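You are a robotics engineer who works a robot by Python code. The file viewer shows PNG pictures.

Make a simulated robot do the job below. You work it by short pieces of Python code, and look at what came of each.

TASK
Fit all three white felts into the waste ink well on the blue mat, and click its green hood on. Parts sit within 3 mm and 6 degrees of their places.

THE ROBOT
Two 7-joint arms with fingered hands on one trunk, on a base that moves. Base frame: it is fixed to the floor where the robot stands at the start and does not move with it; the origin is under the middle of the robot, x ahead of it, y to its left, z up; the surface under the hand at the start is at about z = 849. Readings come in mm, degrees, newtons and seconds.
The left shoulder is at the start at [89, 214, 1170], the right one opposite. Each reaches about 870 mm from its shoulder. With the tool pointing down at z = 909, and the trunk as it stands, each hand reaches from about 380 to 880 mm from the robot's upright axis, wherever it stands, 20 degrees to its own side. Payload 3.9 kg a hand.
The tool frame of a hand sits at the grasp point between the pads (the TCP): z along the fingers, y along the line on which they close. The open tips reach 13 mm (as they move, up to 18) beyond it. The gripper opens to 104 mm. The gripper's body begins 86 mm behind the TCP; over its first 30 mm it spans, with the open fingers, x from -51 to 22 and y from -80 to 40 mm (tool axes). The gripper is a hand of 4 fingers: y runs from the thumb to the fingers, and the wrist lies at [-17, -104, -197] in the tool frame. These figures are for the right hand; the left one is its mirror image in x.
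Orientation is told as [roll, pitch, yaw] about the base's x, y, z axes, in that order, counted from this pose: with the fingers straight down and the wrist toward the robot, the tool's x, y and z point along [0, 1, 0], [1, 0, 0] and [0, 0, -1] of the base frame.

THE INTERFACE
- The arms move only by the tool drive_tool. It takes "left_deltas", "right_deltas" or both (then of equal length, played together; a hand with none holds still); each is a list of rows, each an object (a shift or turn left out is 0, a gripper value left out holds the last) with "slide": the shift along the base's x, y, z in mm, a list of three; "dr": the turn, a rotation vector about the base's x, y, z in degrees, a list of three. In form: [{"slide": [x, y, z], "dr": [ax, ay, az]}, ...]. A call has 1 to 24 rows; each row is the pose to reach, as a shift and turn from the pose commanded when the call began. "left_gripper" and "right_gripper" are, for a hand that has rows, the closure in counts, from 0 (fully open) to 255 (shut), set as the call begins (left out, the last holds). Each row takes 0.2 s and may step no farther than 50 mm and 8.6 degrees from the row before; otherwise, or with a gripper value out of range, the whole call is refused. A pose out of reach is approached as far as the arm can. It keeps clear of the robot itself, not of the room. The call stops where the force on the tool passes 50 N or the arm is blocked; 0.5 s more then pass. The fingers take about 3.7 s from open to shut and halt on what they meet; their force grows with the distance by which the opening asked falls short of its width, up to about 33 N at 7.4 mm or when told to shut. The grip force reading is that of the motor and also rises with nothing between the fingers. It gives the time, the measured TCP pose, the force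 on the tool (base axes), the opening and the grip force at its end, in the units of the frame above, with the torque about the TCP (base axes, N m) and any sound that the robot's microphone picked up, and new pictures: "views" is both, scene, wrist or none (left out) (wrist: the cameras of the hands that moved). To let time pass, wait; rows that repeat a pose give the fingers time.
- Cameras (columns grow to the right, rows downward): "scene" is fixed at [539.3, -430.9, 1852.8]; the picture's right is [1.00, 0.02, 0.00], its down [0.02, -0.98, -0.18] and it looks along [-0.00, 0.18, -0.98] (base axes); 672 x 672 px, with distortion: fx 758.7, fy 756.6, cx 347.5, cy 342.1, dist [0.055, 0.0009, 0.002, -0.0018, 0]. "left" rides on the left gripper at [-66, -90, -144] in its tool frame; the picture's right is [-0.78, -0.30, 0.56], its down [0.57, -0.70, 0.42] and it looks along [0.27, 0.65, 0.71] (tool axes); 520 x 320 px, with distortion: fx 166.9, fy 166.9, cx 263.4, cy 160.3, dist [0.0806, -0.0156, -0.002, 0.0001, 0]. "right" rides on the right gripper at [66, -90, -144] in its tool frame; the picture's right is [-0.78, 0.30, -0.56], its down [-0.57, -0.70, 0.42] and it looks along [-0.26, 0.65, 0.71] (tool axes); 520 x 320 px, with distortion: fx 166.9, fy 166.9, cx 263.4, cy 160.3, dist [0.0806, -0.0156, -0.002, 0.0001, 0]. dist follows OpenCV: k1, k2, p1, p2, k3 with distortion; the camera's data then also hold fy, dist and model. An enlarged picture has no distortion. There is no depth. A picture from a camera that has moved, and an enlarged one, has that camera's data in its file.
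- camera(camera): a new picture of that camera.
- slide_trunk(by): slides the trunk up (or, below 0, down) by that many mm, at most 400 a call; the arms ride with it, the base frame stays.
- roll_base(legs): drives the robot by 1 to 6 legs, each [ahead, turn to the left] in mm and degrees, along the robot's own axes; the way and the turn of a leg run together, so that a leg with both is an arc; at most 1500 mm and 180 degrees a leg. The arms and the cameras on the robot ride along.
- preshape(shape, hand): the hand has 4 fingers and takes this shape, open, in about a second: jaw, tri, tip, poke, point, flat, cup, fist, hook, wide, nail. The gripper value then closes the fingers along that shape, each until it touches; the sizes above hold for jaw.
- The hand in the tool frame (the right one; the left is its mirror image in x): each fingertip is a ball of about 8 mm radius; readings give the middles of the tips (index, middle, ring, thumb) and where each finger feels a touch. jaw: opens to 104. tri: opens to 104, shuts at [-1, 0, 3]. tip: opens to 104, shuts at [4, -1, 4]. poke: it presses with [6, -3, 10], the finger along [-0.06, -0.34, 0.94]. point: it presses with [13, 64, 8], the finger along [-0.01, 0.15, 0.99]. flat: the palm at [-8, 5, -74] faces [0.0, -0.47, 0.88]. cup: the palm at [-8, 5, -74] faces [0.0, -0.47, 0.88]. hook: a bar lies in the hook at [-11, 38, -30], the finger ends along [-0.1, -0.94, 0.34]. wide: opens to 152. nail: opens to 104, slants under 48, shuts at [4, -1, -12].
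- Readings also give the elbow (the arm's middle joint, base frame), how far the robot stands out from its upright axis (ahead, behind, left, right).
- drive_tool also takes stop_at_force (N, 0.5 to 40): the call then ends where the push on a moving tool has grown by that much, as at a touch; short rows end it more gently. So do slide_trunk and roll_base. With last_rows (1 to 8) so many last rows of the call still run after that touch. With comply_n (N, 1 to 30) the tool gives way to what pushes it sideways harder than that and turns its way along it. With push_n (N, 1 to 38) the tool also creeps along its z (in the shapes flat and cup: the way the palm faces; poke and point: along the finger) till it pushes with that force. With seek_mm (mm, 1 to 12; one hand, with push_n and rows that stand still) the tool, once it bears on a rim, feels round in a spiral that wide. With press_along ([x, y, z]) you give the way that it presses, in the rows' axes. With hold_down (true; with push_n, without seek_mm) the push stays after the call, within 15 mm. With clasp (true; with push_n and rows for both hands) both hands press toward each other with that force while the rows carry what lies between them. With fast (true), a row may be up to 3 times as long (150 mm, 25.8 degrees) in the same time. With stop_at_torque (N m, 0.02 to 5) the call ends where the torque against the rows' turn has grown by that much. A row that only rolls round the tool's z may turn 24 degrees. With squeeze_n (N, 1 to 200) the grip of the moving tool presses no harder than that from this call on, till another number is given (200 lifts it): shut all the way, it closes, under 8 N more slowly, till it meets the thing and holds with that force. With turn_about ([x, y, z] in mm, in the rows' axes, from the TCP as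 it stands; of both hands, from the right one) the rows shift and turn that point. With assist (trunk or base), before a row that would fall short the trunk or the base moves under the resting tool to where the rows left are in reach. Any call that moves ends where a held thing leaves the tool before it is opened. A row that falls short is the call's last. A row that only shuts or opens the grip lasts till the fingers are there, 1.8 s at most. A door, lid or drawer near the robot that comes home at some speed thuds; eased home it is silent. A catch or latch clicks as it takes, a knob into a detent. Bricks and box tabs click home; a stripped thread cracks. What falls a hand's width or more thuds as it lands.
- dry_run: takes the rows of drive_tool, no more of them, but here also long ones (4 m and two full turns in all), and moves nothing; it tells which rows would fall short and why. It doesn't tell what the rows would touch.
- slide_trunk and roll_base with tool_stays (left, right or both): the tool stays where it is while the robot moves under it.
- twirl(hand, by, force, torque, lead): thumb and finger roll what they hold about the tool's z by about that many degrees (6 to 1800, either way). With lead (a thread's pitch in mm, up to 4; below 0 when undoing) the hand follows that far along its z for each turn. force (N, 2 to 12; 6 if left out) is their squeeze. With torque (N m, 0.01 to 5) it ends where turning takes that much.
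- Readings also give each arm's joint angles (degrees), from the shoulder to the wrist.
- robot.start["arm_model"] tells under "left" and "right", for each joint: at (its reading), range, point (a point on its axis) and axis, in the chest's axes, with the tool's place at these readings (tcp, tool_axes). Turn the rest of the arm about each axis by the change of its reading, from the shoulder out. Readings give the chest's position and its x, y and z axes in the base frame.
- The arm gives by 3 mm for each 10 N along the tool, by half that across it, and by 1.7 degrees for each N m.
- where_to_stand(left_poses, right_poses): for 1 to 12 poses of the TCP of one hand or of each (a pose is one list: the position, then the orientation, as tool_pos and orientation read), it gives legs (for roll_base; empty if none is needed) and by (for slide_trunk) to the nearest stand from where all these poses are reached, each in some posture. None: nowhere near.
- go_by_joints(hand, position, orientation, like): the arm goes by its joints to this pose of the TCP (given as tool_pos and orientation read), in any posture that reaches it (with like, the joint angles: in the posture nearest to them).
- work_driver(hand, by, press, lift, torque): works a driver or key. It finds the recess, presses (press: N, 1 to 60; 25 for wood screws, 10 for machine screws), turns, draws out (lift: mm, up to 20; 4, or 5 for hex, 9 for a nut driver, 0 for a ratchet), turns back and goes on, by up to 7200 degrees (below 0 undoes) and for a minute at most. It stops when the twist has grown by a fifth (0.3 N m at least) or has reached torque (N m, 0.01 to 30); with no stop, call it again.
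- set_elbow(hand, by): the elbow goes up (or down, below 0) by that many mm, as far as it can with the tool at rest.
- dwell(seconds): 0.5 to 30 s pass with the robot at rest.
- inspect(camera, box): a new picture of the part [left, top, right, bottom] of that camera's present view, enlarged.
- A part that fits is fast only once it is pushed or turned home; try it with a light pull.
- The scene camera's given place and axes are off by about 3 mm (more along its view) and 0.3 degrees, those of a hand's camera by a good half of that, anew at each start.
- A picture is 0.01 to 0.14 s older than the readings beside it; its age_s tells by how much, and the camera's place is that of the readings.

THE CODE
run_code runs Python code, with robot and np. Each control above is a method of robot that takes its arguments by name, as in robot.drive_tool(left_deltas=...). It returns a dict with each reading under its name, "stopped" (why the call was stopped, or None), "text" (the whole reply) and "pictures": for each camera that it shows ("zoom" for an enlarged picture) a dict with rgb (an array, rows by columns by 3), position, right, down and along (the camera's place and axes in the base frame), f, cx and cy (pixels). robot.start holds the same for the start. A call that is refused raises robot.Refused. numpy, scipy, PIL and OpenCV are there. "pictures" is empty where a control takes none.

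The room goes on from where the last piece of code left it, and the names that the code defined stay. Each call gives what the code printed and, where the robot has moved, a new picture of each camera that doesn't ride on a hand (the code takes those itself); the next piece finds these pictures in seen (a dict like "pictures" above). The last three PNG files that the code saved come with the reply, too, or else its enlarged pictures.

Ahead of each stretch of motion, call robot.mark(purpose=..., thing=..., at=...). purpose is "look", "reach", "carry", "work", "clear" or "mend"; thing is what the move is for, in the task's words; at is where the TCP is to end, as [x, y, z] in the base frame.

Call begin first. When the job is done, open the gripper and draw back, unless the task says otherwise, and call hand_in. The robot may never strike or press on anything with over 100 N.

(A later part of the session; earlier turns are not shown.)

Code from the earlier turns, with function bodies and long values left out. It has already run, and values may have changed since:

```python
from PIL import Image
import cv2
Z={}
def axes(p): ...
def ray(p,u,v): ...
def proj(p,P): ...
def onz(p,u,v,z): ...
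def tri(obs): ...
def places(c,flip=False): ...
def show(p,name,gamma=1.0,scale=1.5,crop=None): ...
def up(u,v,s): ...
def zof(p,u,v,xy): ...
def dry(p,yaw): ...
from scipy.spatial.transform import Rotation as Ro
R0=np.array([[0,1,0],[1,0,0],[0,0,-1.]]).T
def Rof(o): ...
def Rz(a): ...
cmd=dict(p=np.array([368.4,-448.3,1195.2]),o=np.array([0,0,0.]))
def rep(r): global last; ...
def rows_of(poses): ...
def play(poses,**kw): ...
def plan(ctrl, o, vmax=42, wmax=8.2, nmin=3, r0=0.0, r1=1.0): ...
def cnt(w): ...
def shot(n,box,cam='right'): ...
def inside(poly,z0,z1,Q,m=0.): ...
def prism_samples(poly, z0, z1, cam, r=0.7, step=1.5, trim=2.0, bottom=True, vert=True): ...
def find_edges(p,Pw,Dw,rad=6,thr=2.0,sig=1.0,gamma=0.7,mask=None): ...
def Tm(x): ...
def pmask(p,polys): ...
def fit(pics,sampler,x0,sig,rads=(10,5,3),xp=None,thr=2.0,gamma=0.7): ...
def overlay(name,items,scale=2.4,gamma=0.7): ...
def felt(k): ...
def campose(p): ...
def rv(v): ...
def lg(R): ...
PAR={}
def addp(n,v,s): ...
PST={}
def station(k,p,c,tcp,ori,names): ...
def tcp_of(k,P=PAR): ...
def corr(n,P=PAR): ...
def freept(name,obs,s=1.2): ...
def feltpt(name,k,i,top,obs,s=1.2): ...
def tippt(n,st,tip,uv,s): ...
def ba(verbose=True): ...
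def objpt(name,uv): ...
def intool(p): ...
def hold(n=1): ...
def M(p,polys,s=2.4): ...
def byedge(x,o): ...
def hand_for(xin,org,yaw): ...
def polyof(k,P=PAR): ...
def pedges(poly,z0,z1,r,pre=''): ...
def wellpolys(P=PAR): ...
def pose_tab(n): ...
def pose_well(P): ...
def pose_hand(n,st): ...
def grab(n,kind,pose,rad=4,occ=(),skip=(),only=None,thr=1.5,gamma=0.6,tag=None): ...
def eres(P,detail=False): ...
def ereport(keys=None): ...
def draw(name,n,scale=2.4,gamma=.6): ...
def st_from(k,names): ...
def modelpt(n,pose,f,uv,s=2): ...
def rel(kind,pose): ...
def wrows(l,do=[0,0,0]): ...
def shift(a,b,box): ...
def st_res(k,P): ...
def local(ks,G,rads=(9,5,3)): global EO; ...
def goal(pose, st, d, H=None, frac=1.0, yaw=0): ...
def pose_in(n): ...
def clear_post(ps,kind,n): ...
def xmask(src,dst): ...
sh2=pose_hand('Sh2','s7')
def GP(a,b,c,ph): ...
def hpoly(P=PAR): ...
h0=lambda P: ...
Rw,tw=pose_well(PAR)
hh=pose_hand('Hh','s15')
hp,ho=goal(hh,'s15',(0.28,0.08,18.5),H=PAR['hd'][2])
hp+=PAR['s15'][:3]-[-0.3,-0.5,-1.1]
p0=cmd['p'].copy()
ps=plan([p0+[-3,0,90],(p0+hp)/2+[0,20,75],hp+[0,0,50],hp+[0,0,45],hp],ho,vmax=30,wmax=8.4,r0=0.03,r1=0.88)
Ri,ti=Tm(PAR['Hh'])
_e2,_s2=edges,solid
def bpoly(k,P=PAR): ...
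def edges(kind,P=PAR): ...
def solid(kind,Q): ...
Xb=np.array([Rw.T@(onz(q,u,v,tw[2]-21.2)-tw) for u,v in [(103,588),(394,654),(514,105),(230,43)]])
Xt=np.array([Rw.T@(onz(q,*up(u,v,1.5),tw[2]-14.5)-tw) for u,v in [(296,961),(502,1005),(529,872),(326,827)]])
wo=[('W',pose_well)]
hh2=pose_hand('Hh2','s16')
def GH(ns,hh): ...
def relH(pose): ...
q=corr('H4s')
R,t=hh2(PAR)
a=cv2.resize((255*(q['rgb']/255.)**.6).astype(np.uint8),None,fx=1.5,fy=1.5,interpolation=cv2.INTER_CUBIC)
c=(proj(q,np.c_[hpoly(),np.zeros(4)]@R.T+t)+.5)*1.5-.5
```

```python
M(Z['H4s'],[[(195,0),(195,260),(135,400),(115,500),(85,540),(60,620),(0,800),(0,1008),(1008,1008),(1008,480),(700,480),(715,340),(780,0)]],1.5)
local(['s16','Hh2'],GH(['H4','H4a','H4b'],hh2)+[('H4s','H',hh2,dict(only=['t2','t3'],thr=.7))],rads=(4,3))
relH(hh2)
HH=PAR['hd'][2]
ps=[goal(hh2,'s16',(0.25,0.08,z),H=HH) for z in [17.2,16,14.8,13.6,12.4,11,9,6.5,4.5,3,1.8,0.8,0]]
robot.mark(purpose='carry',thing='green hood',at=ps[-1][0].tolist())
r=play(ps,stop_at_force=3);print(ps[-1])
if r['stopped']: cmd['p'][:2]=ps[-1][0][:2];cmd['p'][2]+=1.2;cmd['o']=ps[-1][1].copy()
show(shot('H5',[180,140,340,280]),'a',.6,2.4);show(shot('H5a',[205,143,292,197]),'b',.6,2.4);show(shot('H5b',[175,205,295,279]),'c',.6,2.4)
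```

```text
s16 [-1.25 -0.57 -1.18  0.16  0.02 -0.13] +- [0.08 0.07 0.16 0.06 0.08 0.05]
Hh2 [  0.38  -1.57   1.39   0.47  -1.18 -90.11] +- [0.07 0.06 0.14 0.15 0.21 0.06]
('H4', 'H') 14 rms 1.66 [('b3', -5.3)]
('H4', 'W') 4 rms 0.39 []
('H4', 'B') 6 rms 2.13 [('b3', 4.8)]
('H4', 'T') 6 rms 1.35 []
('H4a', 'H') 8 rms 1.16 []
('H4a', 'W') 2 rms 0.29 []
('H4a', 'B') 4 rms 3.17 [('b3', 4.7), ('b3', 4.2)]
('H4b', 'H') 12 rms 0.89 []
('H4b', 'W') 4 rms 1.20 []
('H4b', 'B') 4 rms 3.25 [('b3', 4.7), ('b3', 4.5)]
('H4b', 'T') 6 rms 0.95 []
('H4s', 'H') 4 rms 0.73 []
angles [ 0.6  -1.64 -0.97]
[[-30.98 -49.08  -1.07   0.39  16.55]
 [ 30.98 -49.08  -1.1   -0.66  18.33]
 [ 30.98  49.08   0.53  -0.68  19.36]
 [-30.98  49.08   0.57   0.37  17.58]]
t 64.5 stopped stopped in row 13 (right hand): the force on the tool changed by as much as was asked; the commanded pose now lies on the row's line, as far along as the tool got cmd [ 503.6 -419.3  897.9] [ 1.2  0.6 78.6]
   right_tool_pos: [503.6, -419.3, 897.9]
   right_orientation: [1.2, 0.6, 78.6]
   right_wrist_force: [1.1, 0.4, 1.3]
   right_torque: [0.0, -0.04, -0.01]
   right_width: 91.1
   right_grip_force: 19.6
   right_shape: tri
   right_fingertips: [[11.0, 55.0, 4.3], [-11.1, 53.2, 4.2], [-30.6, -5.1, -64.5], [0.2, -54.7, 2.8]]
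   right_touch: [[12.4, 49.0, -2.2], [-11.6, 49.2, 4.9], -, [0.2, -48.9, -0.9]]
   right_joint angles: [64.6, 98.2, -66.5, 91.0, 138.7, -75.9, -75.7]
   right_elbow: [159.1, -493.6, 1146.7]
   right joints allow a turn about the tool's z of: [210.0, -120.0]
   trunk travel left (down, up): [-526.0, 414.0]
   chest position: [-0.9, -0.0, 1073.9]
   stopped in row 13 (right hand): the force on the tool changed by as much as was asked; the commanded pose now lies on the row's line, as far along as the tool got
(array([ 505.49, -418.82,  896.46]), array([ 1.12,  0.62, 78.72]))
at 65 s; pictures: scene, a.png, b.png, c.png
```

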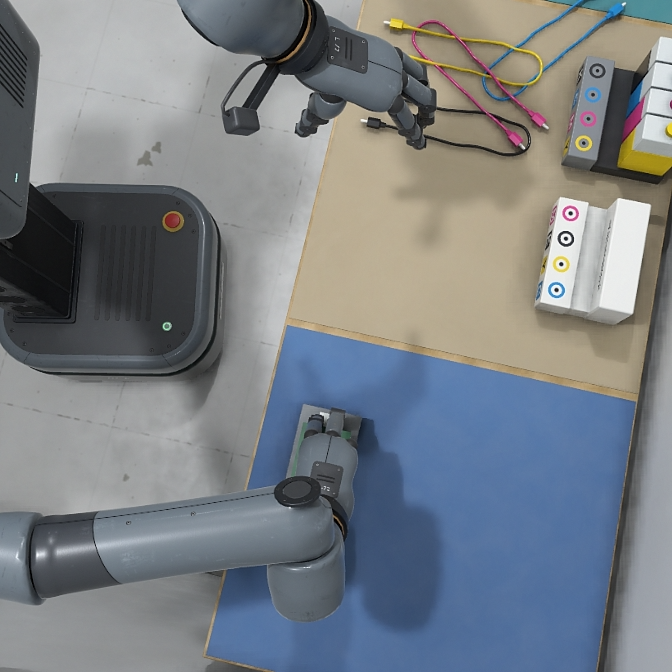

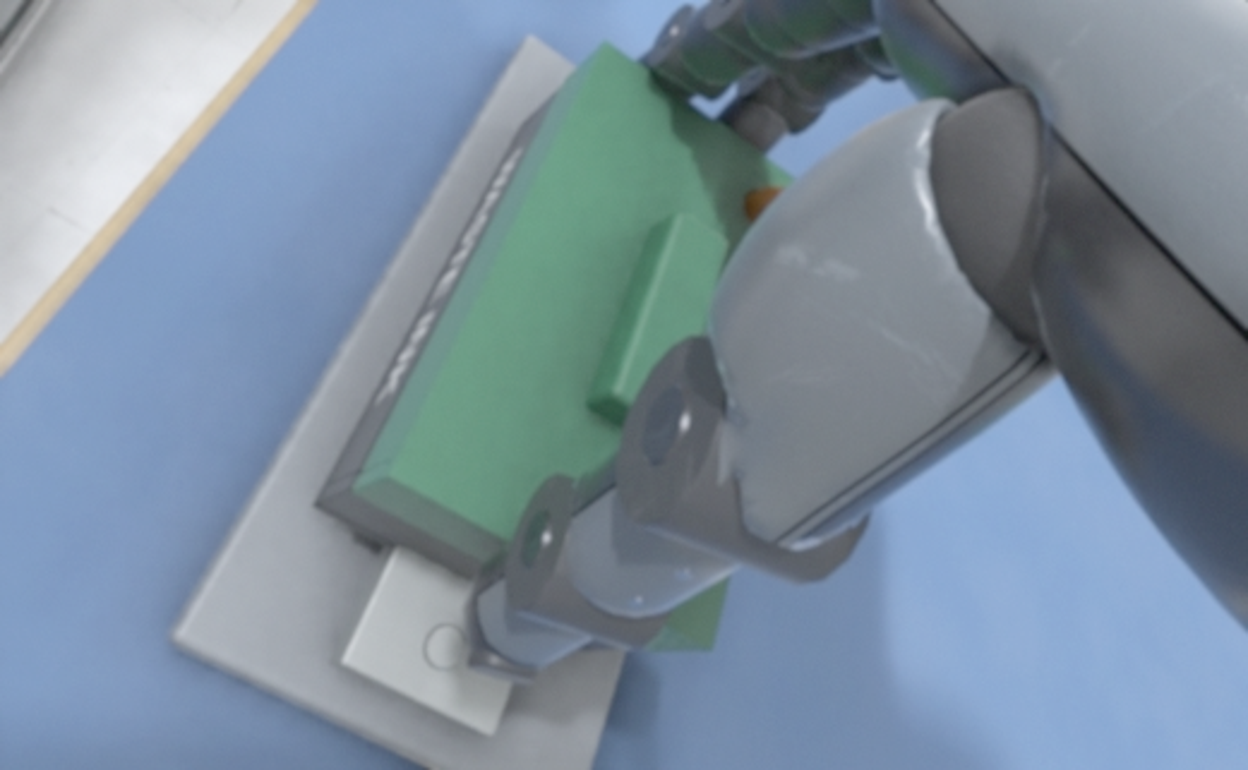

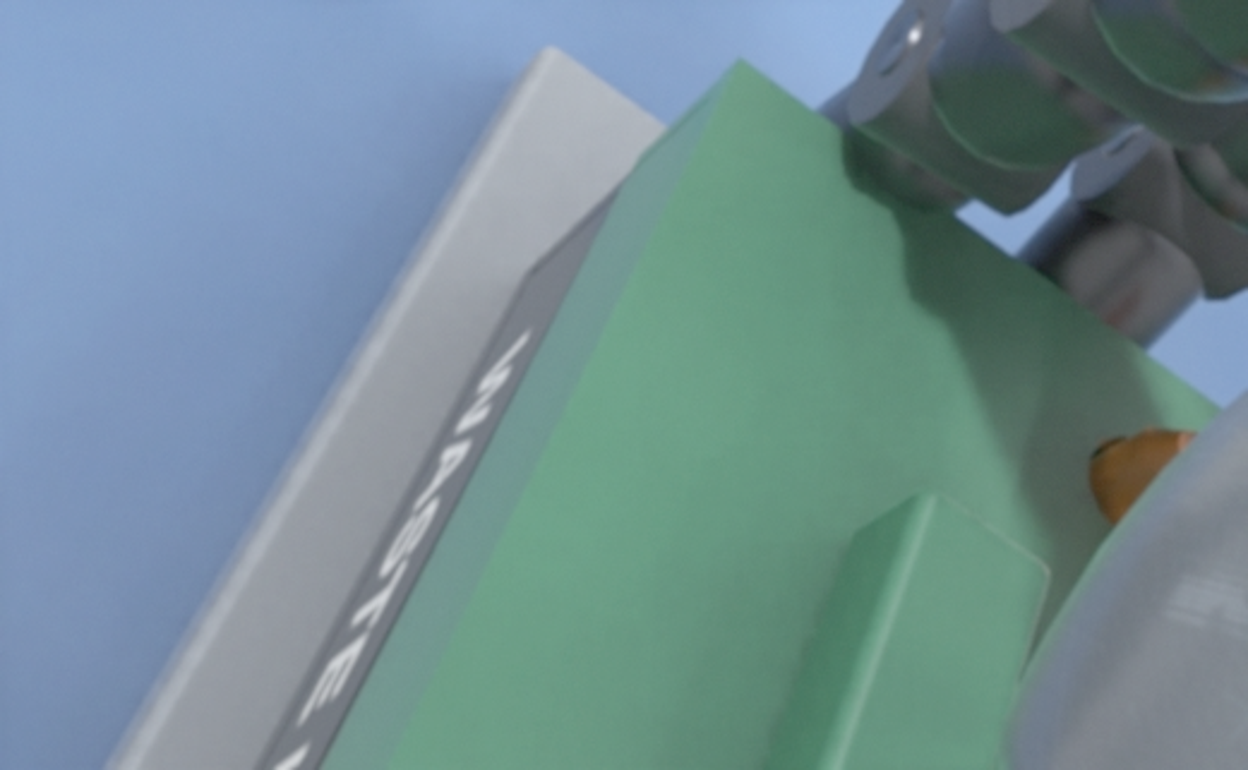

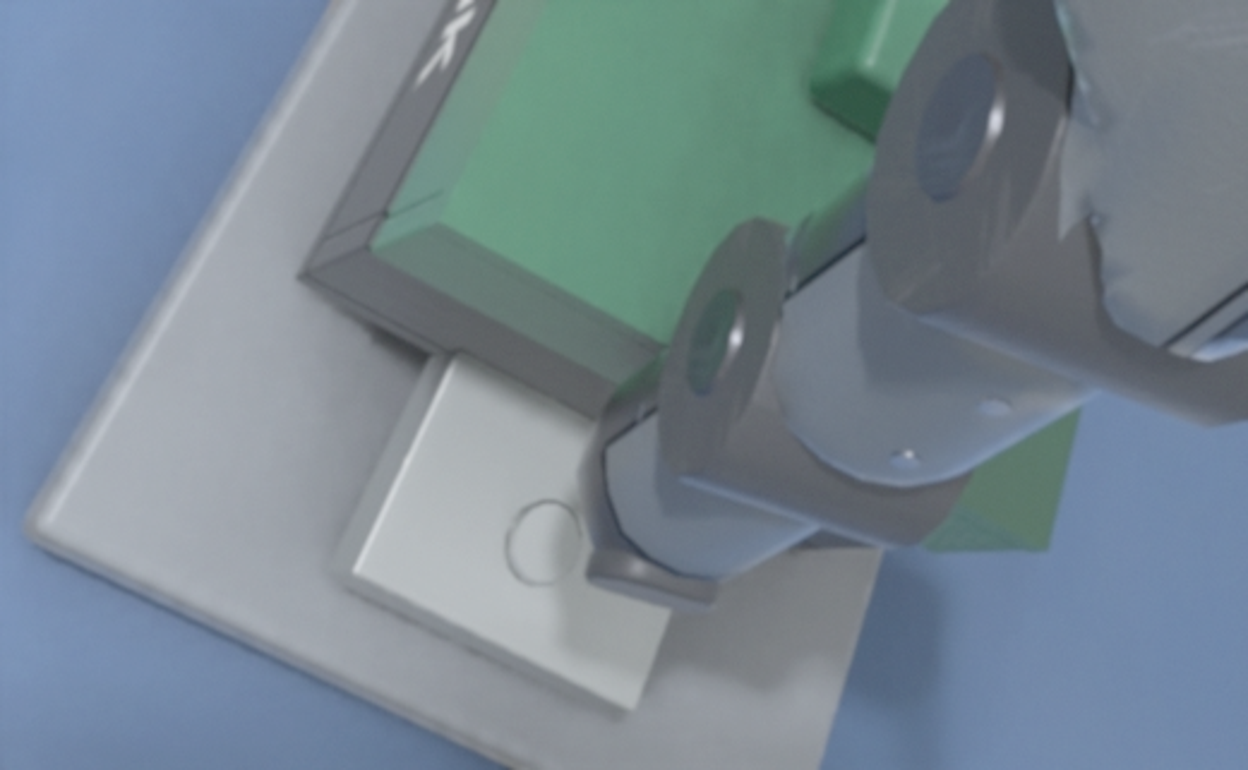

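```python
def GH(ns,hh):
    G=[]
    for n in ns:
        oc=[('H',hh)]
        G+=[(n,'H',hh,dict(thr=.7,skip=['b3'] if len(n)==2 else [])),(n,'W',pose_well,dict(occ=oc,thr=.7,only=['ov0','ov3'])),(n,'B',pose_well,dict(occ=oc+wo,only=['t2','t1'])),(n,'T',pose_well,dict(occ=oc+wo,only=['t0','t1','t3']))]
    return G
def meas(k,n,prev):
    ns=[n,n+'a',n+'b'];st_from(k,ns);PAR[k]=PAR['s16'].copy()
    for m in ns:xmask('H4',m)
    addp('H'+k,PAR[prev],[2,2,2,2,2,3]);po=pose_hand('H'+k,k)
    import io,contextlib
    with contextlib.redirect_stdout(io.StringIO()): local([k,'H'+k],GH(ns,po),rads=(6,4,3,2))
    print(PAR[k],PAR['H'+k]);relH(po);R,t=po(PAR);return Rw.T@(t-tw)-[0,0,HH]
d=meas('s17','H5','Hh2');print(d)
if abs(d[:2]).max()<1.3 and d[2]<4:
    robot.mark(purpose='work',thing='green hood',at=(cmd['p']-[0,0,d[2]+1]).tolist())
    r=play(hold(8),push_n=15)
    show(shot('H6',[180,140,340,280]),'a',.6,2.4);shot('H6a',[205,143,292,197]);show(shot('H6b',[175,205,295,279]),'c',.6,2.4)
```

```text
[-1.42 -0.3  -1.71  0.09  0.12 -0.07] [  0.24  -1.79   1.54   0.5   -1.49 -89.81]
angles [-0.05 -0.24  0.37]
[[-30.98 -49.08   0.63  -0.03   2.17]
 [ 30.98 -49.08   0.63   0.36   2.42]
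 [ 30.98  49.08   0.     0.36   2.33]
 [-30.98  49.08   0.01  -0.04   2.08]]
[0.25 0.18 2.25]
t 66.3 stopped None cmd [ 505.49 -418.82  899.1 ] [ 1.12  0.62 78.72]
   right_tool_pos: [503.4, -418.2, 893.9]
   right_orientation: [0.8, 0.5, 78.6]
   right_wrist_force: [-0.3, -1.2, 14.3]
   right_mean force: [-0.73, -0.79, 11.48]
   right_torque: [0.05, -0.03, 0.0]
   right_width: 91.0
   right_grip_force: 20.1
   right_shape: tri
   right_fingertips: [[12.4, 54.4, 3.6], [-10.8, 53.8, 3.1], [-30.6, -5.1, -64.5], [-0.1, -55.5, 1.7]]
   right_touch: [[12.0, 49.2, -2.8], [-10.8, 48.7, 4.2], -, [-0.2, -49.0, -2.6]]
   right_joint angles: [64.0, 98.2, -66.5, 91.0, 138.8, -75.2, -76.2]
   right_elbow: [157.8, -494.5, 1148.0]
   right joints allow a turn about the tool's z of: [210.0, -120.0]
   trunk travel left (down, up): [-526.0, 414.0]
   chest position: [-1.6, 0.5, 1073.7]
   heard: snap
at 66 s; pictures: scene, a.png, c.png
```

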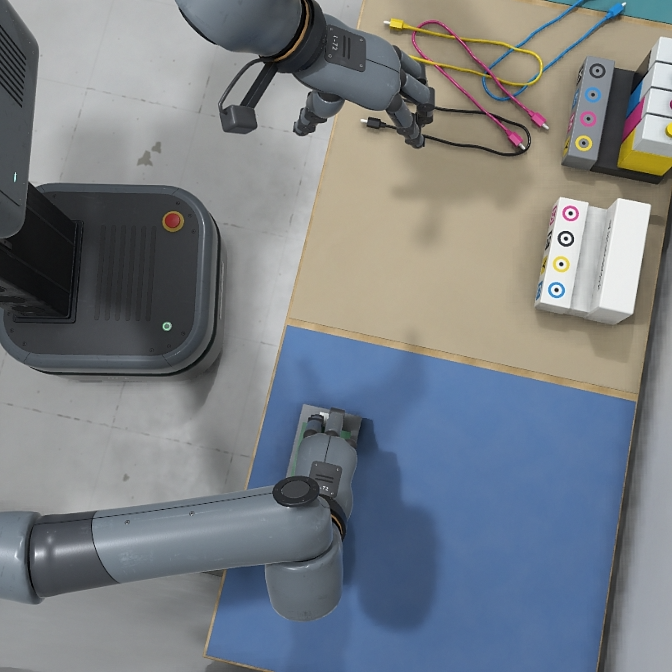

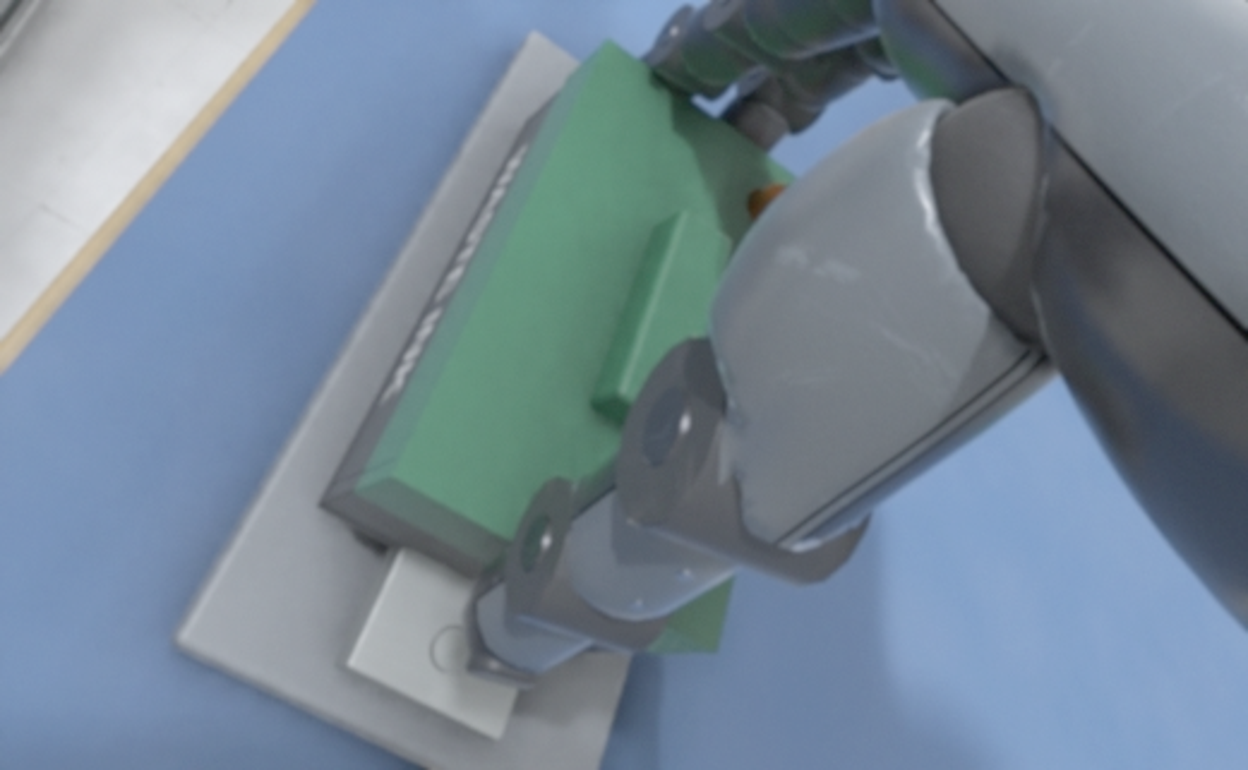

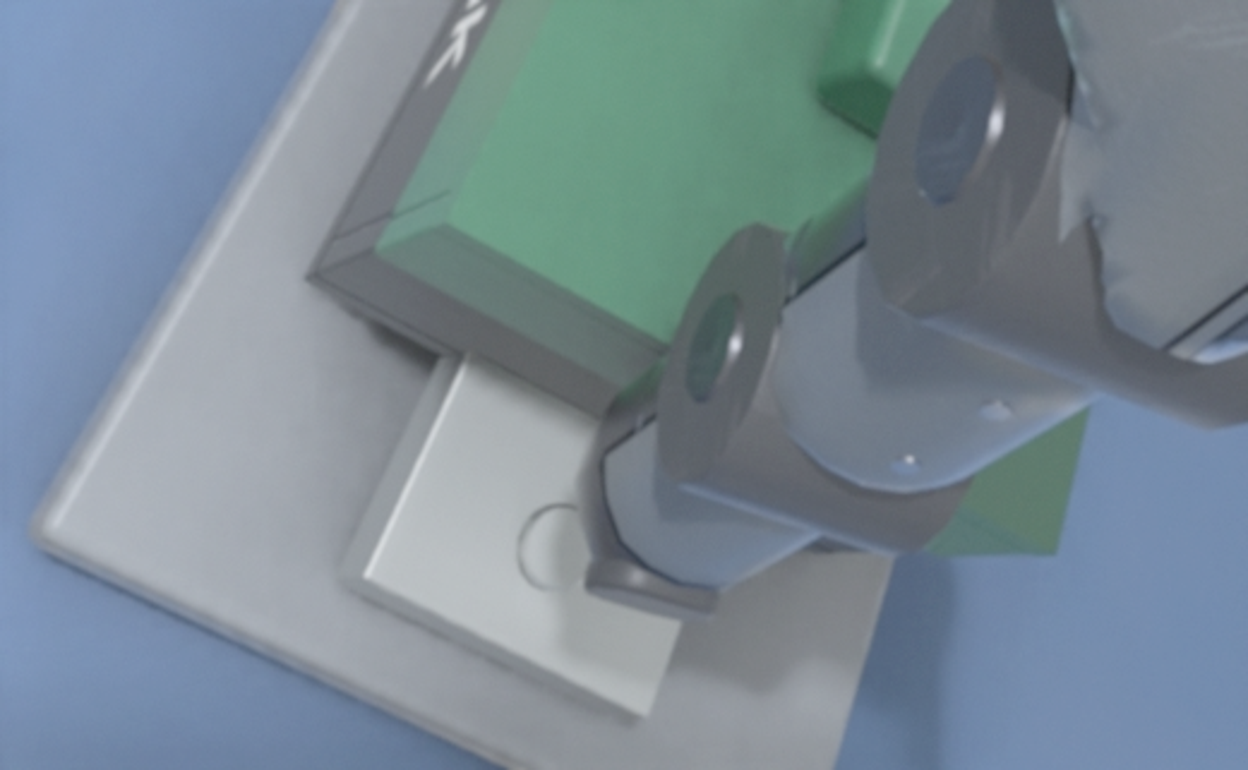

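```python
cmd['p'][2]=895.6
for m in ['H6','H6a','H6b']:Z[m]['cmd']=(cmd['p'].copy(),cmd['o'].copy())
print(meas('s18','H6','Hs17'))
robot.mark(purpose='work',thing='green hood',at=(cmd['p']+[0,0,2]).tolist())
c0=(cmd['p'].copy(),cmd['o'].copy())
r=play([(c0[0]+[0,0,z],c0[1]) for z in (0.7,1.3,1.8,2.2,2.2,2.2)],stop_at_force=4)
if r['stopped']: cmd['p'][:2]=c0[0][:2];cmd['p'][2]+=1.5;cmd['o']=c0[1].copy()
shot('H7',[180,140,340,280]);shot('H7a',[205,143,292,197]);show(shot('H7b',[175,205,295,279]),'c',.6,2.4)
print(meas('s19','H7','Hs18'))
```

```text
[-1.62  0.04 -1.13  0.26 -0.31 -0.03] [ -0.13  -1.76   2.96   0.28  -1.01 -89.8 ]
angles [-0.02 -0.14  0.41]
[[-30.98 -49.08   0.37  -0.12   0.71]
 [ 30.98 -49.08   0.37   0.33   0.86]
 [ 30.98  49.08  -0.34   0.33   0.83]
 [-30.98  49.08  -0.34  -0.12   0.67]]
[-0.03  0.11  0.77]
t 67.7 stopped None cmd [ 505.49 -418.82  897.8 ] [ 1.12  0.62 78.72]
   right_tool_pos: [503.6, -418.1, 894.1]
   right_orientation: [1.0, 0.4, 78.7]
   right_wrist_force: [-0.2, 0.7, 11.9]
   right_mean force: [-0.14, 0.22, 11.57]
   right_torque: [0.09, -0.01, 0.09]
   right_width: 90.8
   right_grip_force: 20.3
   right_shape: tri
   right_fingertips: [[12.4, 54.4, 3.6], [-11.0, 54.2, 4.7], [-30.6, -5.1, -64.5], [-0.1, -55.5, 1.7]]
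   right_touch: [[11.8, 49.0, -3.2], [-10.3, 49.4, 3.5], -, [1.5, -49.0, -3.3]]
   right_joint angles: [64.0, 98.1, -66.4, 90.8, 138.9, -75.5, -76.3]
   right_elbow: [158.3, -494.2, 1147.1]
   right joints allow a turn about the tool's z of: [210.0, -120.0]
   trunk travel left (down, up): [-526.0, 414.0]
   chest position: [-1.1, 0.5, 1073.7]
[-1.47  0.09 -2.84  0.24 -0.2   0.03] [ -0.21  -1.51   2.73   0.17  -1.11 -89.95]
angles [-0.17 -0.13  0.31]
[[-30.98 -49.08   0.16  -0.11   1.11]
 [ 30.98 -49.08   0.16   0.22   1.25]
 [ 30.98  49.08  -0.37   0.22   0.96]
 [-30.98  49.08  -0.37  -0.11   0.82]]
[-0.14  0.1   1.03]
at 68 s; pictures: scene, c.png
```

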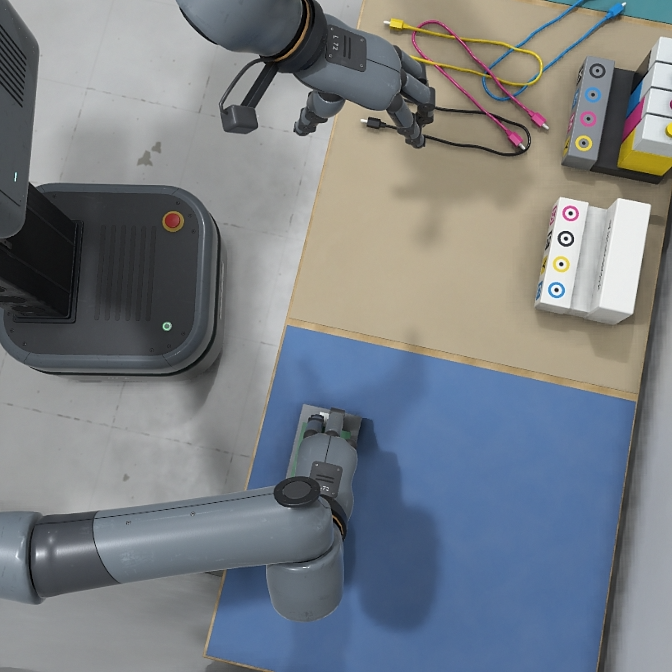

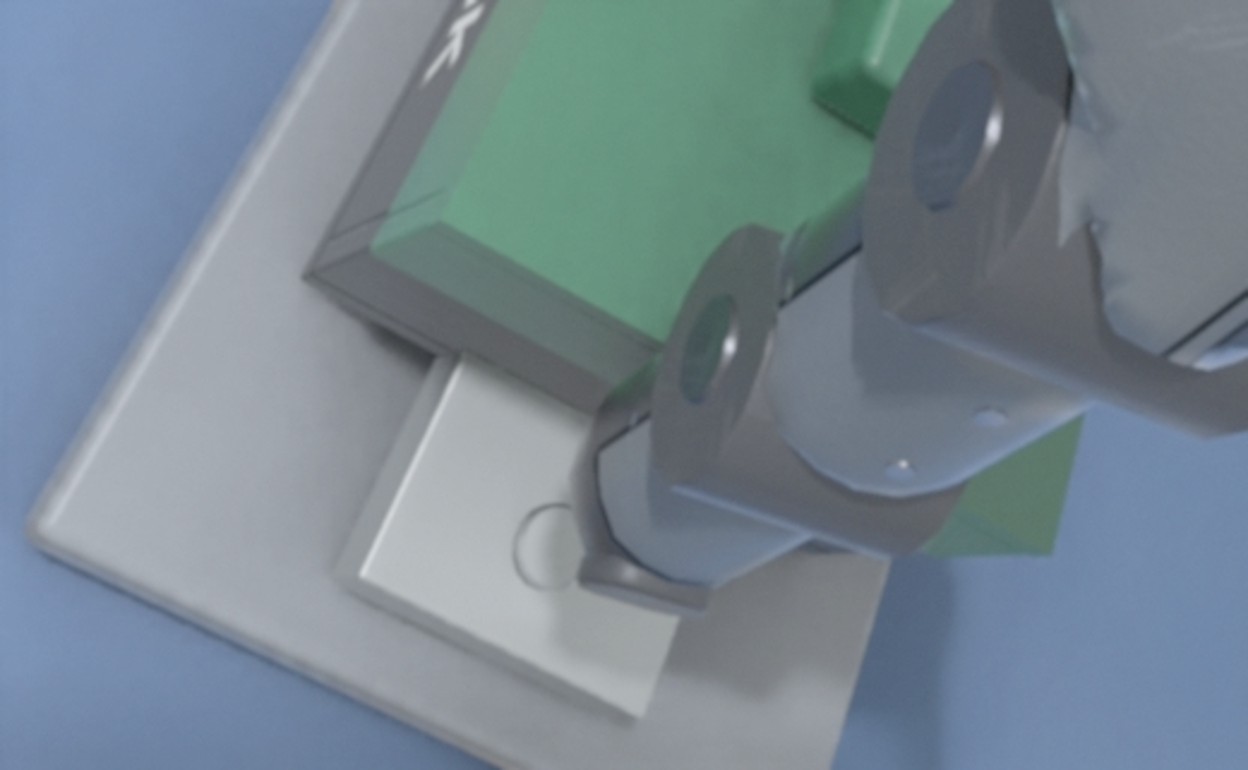

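```python
cmd['p'][2]=892.0
c0=(cmd['p'].copy(),cmd['o'].copy())
robot.mark(purpose='work',thing='green hood',at=[504,-418.5,896.5])
r=play([(c0[0]+[0,0,z],c0[1]) for z in (1.5,3,4.3,5.3,6,6,6)],stop_at_force=16)
if r['stopped']: cmd['p'][:2]=c0[0][:2];cmd['p'][2]+=1.5;cmd['o']=c0[1].copy()
for i in range(3):
    fz=r.get('right_mean force',r['right_wrist_force'])[2]
    if fz<-2.3 or r['stopped']:break
    dz=float(np.clip((fz+3.5)/2.2,0.7,2.5));c0=(cmd['p'].copy(),cmd['o'].copy())
    r=play([(c0[0]+[0,0,z],c0[1]) for z in (dz*.6,dz,dz,dz)])
shot('H8',[180,140,340,280]);show(shot('H8a',[205,143,292,197]),'b',.6,2.4);show(shot('H8b',[175,205,295,279]),'c',.6,2.4)
print(meas('s20','H8','Hs17'))
```

```text
t 69.3 stopped None cmd [ 505.49 -418.82  898.  ] [ 1.12  0.62 78.72]
   right_tool_pos: [504.0, -418.2, 895.7]
   right_orientation: [1.2, 0.5, 78.7]
   right_wrist_force: [0.5, 0.9, 3.0]
   right_mean force: [-0.03, 1.57, 2.8]
   right_torque: [0.08, -0.04, 0.04]
   right_width: 91.5
   right_grip_force: 19.9
   right_shape: tri
   right_fingertips: [[11.9, 54.0, 3.1], [-11.0, 54.2, 4.7], [-30.6, -5.1, -64.5], [-0.1, -55.5, 1.7]]
   right_touch: [[12.4, 48.5, -1.9], [-11.4, 48.8, 3.7], -, [0.0, -49.4, -1.1]]
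   right_joint angles: [64.1, 98.2, -66.2, 90.9, 138.9, -75.9, -76.0]
   right_elbow: [158.3, -494.2, 1147.1]
   right joints allow a turn about the tool's z of: [210.0, -120.0]
   trunk travel left (down, up): [-526.0, 414.0]
   chest position: [-0.5, 0.9, 1073.1]
t 70.2 stopped None cmd [ 505.49 -418.82  900.5 ] [ 1.12  0.62 78.72]
   right_tool_pos: [504.0, -418.3, 896.6]
   right_orientation: [1.4, 0.5, 78.6]
   right_wrist_force: [-1.2, 2.2, -2.6]
   right_mean force: [0.06, 1.09, -2.95]
   right_torque: [0.05, -0.02, 0.02]
   right_width: 91.6
   right_grip_force: 19.6
   right_shape: tri
   right_fingertips: [[12.1, 54.1, 3.3], [-11.0, 54.2, 4.7], [-30.6, -5.1, -64.5], [-0.1, -55.5, 1.7]]
   right_touch: [[12.4, 49.1, -0.8], [-11.9, 49.3, 4.1], -, [-0.2, -48.3, -0.4]]
   right_joint angles: [64.2, 98.3, -66.1, 91.2, 138.8, -75.9, -75.7]
   right_elbow: [157.6, -495.5, 1146.9]
   right joints allow a turn about the tool's z of: [210.0, -120.0]
   trunk travel left (down, up): [-526.0, 414.0]
   chest position: [0.3, -0.1, 1073.6]
[-1.54 -0.02 -3.71  0.18  0.29 -0.02] [ -0.11  -1.66   0.96   0.36  -1.43 -89.87]
angles [-0.13  0.01  0.36]
[[-30.98 -49.08   0.24  -0.16   1.19]
 [ 30.98 -49.08   0.24   0.23   1.18]
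 [ 30.98  49.08  -0.37   0.22   0.95]
 [-30.98  49.08  -0.37  -0.16   0.96]]
[-0.06  0.07  1.07]
at 70 s; pictures: scene, b.png, c.png
```

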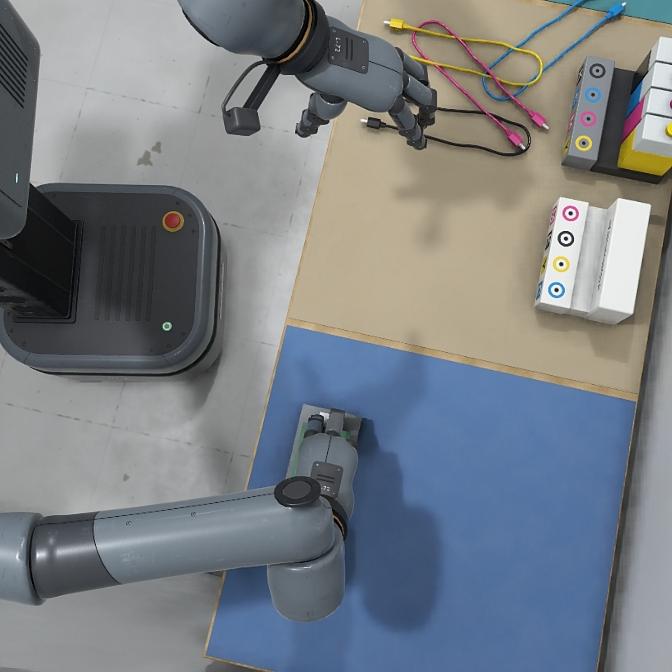

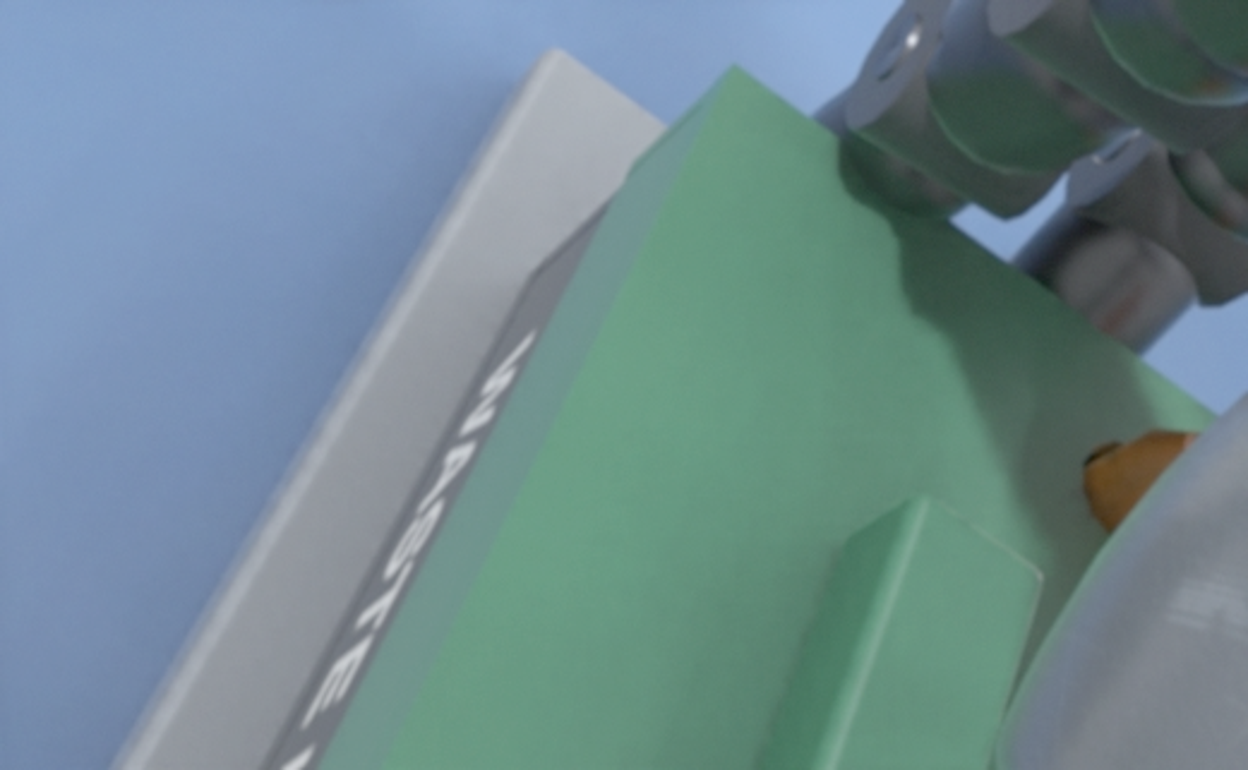

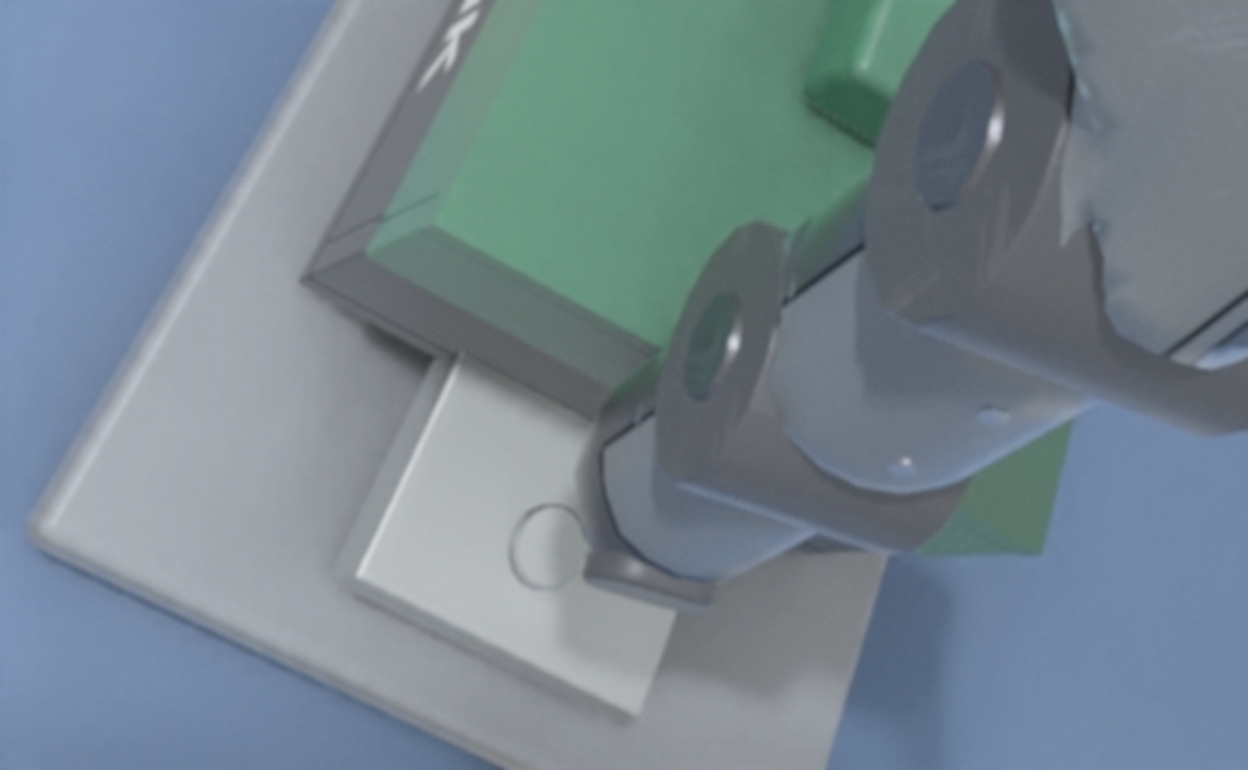

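```python
p0=cmd['p'].copy();end=np.array([425,-385,1020.])
ps=plan([p0+[0,0,50],p0+[0,0,70],p0+[0,0,100],end],[0,0,70],vmax=26,r0=.35)
t=robot.dry_run(right_deltas=rows_of(ps))['text'];print(t)
if t.startswith('every'):
    robot.mark(purpose='clear',thing='green hood',at=end.tolist())
    r=play(hold(1),right_gripper=0)
    r=play(ps,views='wrist')
    show(shot('F',[263,410,375,522],'scene'),'a',.7,1.5);PST['F']='scene'
    c=proj(r['pictures']['right'],tw)[0];show(shot('FR',[c[0]-60,c[1]-37,c[0]+60,c[1]+37]),'b',.7,2)
    show(shot('FL',[446,118,520,192],'left'),'c',.7,2)
    addp('Hf',[0,0,0.8,0,0,0],[3,3,3,.1,.1,3])
    def hf(P): Ri,ti=Tm(P['Hf']);return Rw@Ri,tw+Rw@(ti+[0,0,HH])
    local(['Hf'],[('F','H',hf,dict(only=['t0','t1','t2','t3']))],rads=(4,2))
```

```text
every row is in reach
right fingertips at the last pose, as now bent (base frame): [[430.0, -331.0, 1013.0], [452.0, -338.0, 1013.0], [450.0, -401.0, 1082.0], [404.0, -438.0, 1015.0]]
t 71.7 stopped None cmd [ 505.49 -418.82  900.5 ] [ 1.12  0.62 78.72]
   right_tool_pos: [503.3, -420.1, 897.7]
   right_orientation: [1.2, 0.6, 78.5]
   right_wrist_force: [0.4, 1.0, 1.0]
   right_mean force: [0.01, 0.94, -0.86]
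   right_torque: [0.02, -0.02, 0.0]
   right_width: 98.8
   right_grip_force: 0.1
   right_shape: tri
   right_fingertips: [[11.6, 58.3, 3.1], [-10.5, 58.7, 4.1], [-30.2, -7.1, -55.5], [0.2, -59.8, 0.9]]
   right_touch: [[12.6, 48.7, -0.8], -, -, -]
   right_joint angles: [64.3, 98.3, -66.1, 91.1, 138.7, -76.1, -75.6]
   right_elbow: [157.0, -494.7, 1148.6]
   right joints allow a turn about the tool's z of: [210.0, -120.0]
   trunk travel left (down, up): [-526.0, 414.0]
   chest position: [-0.0, -0.1, 1073.6]
t 74.2 stopped None cmd [ 425. -385. 1020.] [ 0.  0. 70.]
   right_tool_pos: [422.6, -386.0, 1019.1]
   right_orientation: [0.3, 0.0, 70.1]
   right_wrist_force: [0.1, -0.4, -0.7]
   right_torque: [0.0, -0.02, 0.0]
   right_width: 97.2
   right_grip_force: 0.0
   right_shape: tri
   right_fingertips: [[13.2, 59.5, 1.8], [-10.5, 58.7, 4.1], [-29.5, -7.5, -54.3], [0.2, -59.8, 0.9]]
   right_joint angles: [69.3, 121.0, -58.2, 111.6, 147.7, -76.3, -60.2]
   right_elbow: [50.4, -484.5, 1198.1]
   right joints allow a turn about the tool's z of: [80.0, -70.0]
   trunk travel left (down, up): [-526.0, 414.0]
   chest position: [0.1, -0.1, 1073.6]
Hf [-0.1   0.08  0.79 -0.    0.01  0.36] +- [0.08 0.06 0.96 0.1  0.1  0.09]
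('F', 'H') 8 rms 0.93 []
at 76 s; pictures: scene, a.png, b.png, c.png
```

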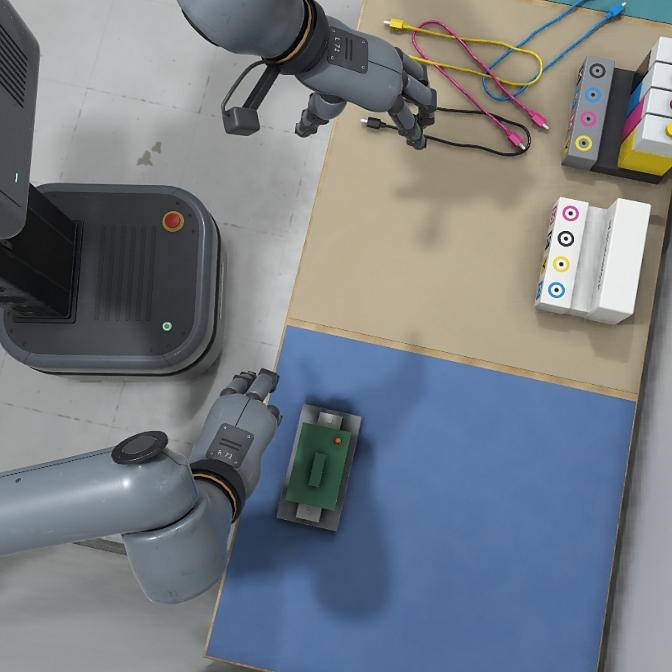

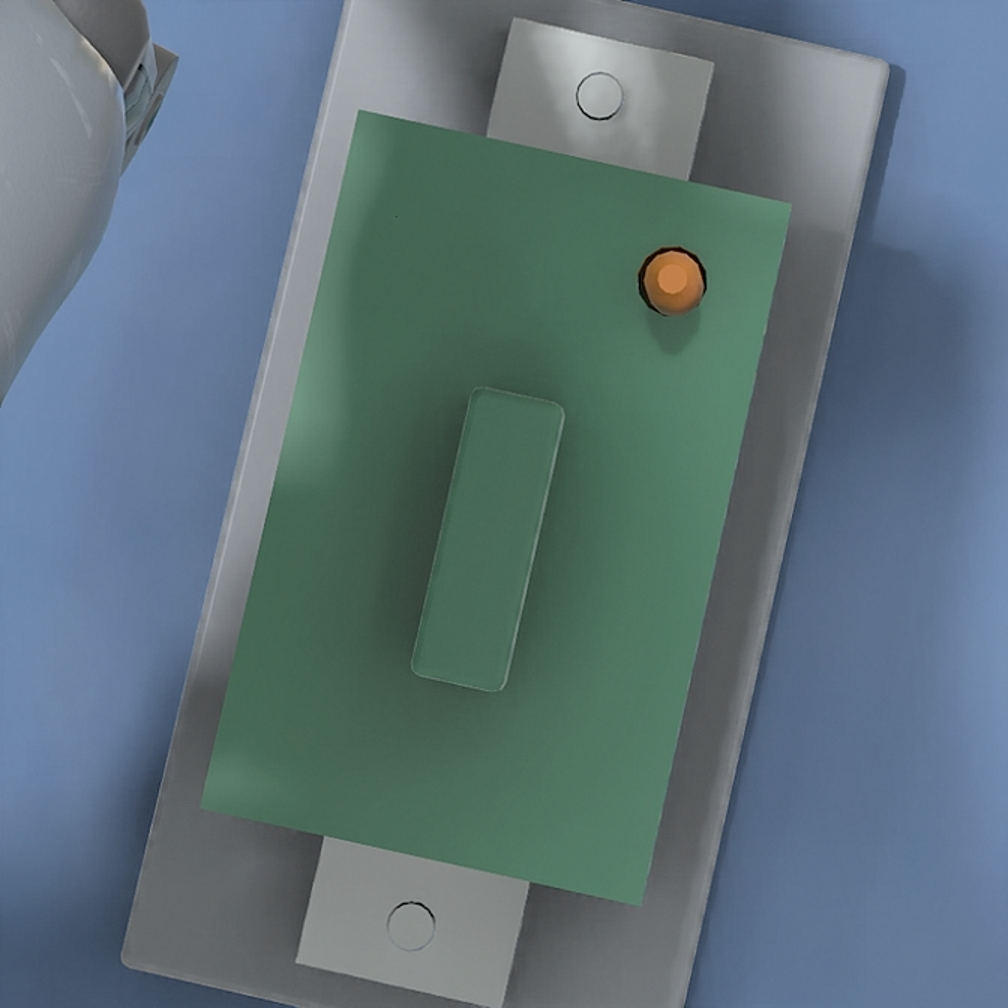

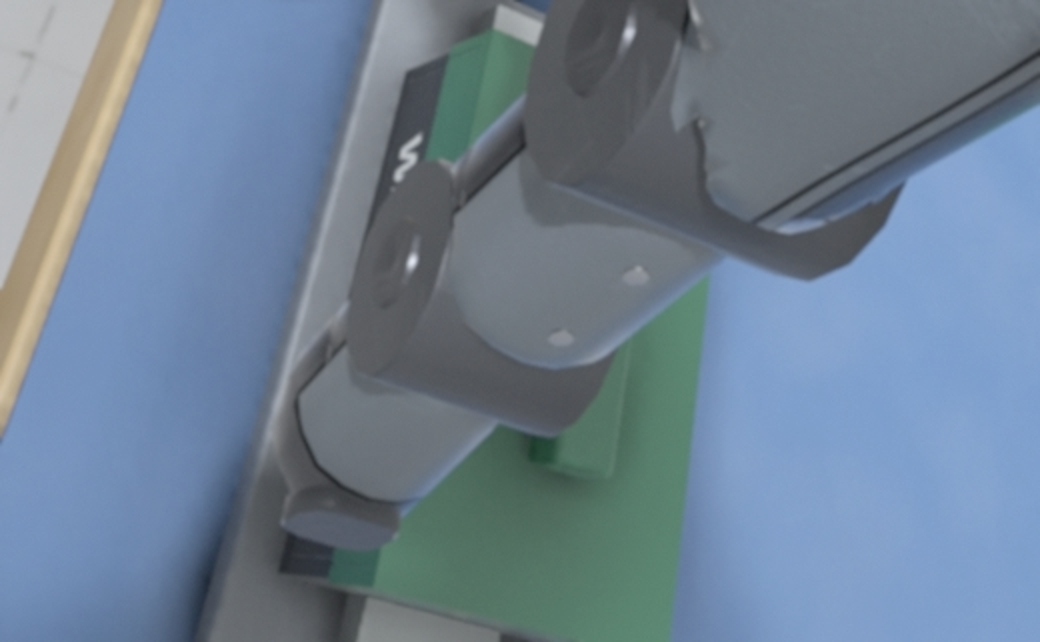

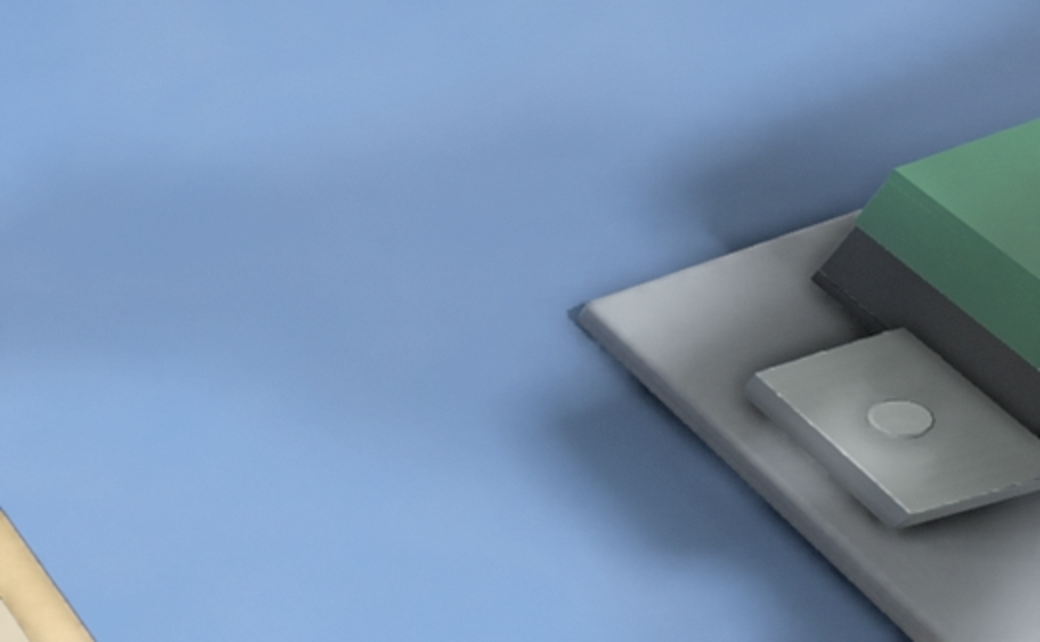

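Request:
hand_in()

```text
Handed in.
```

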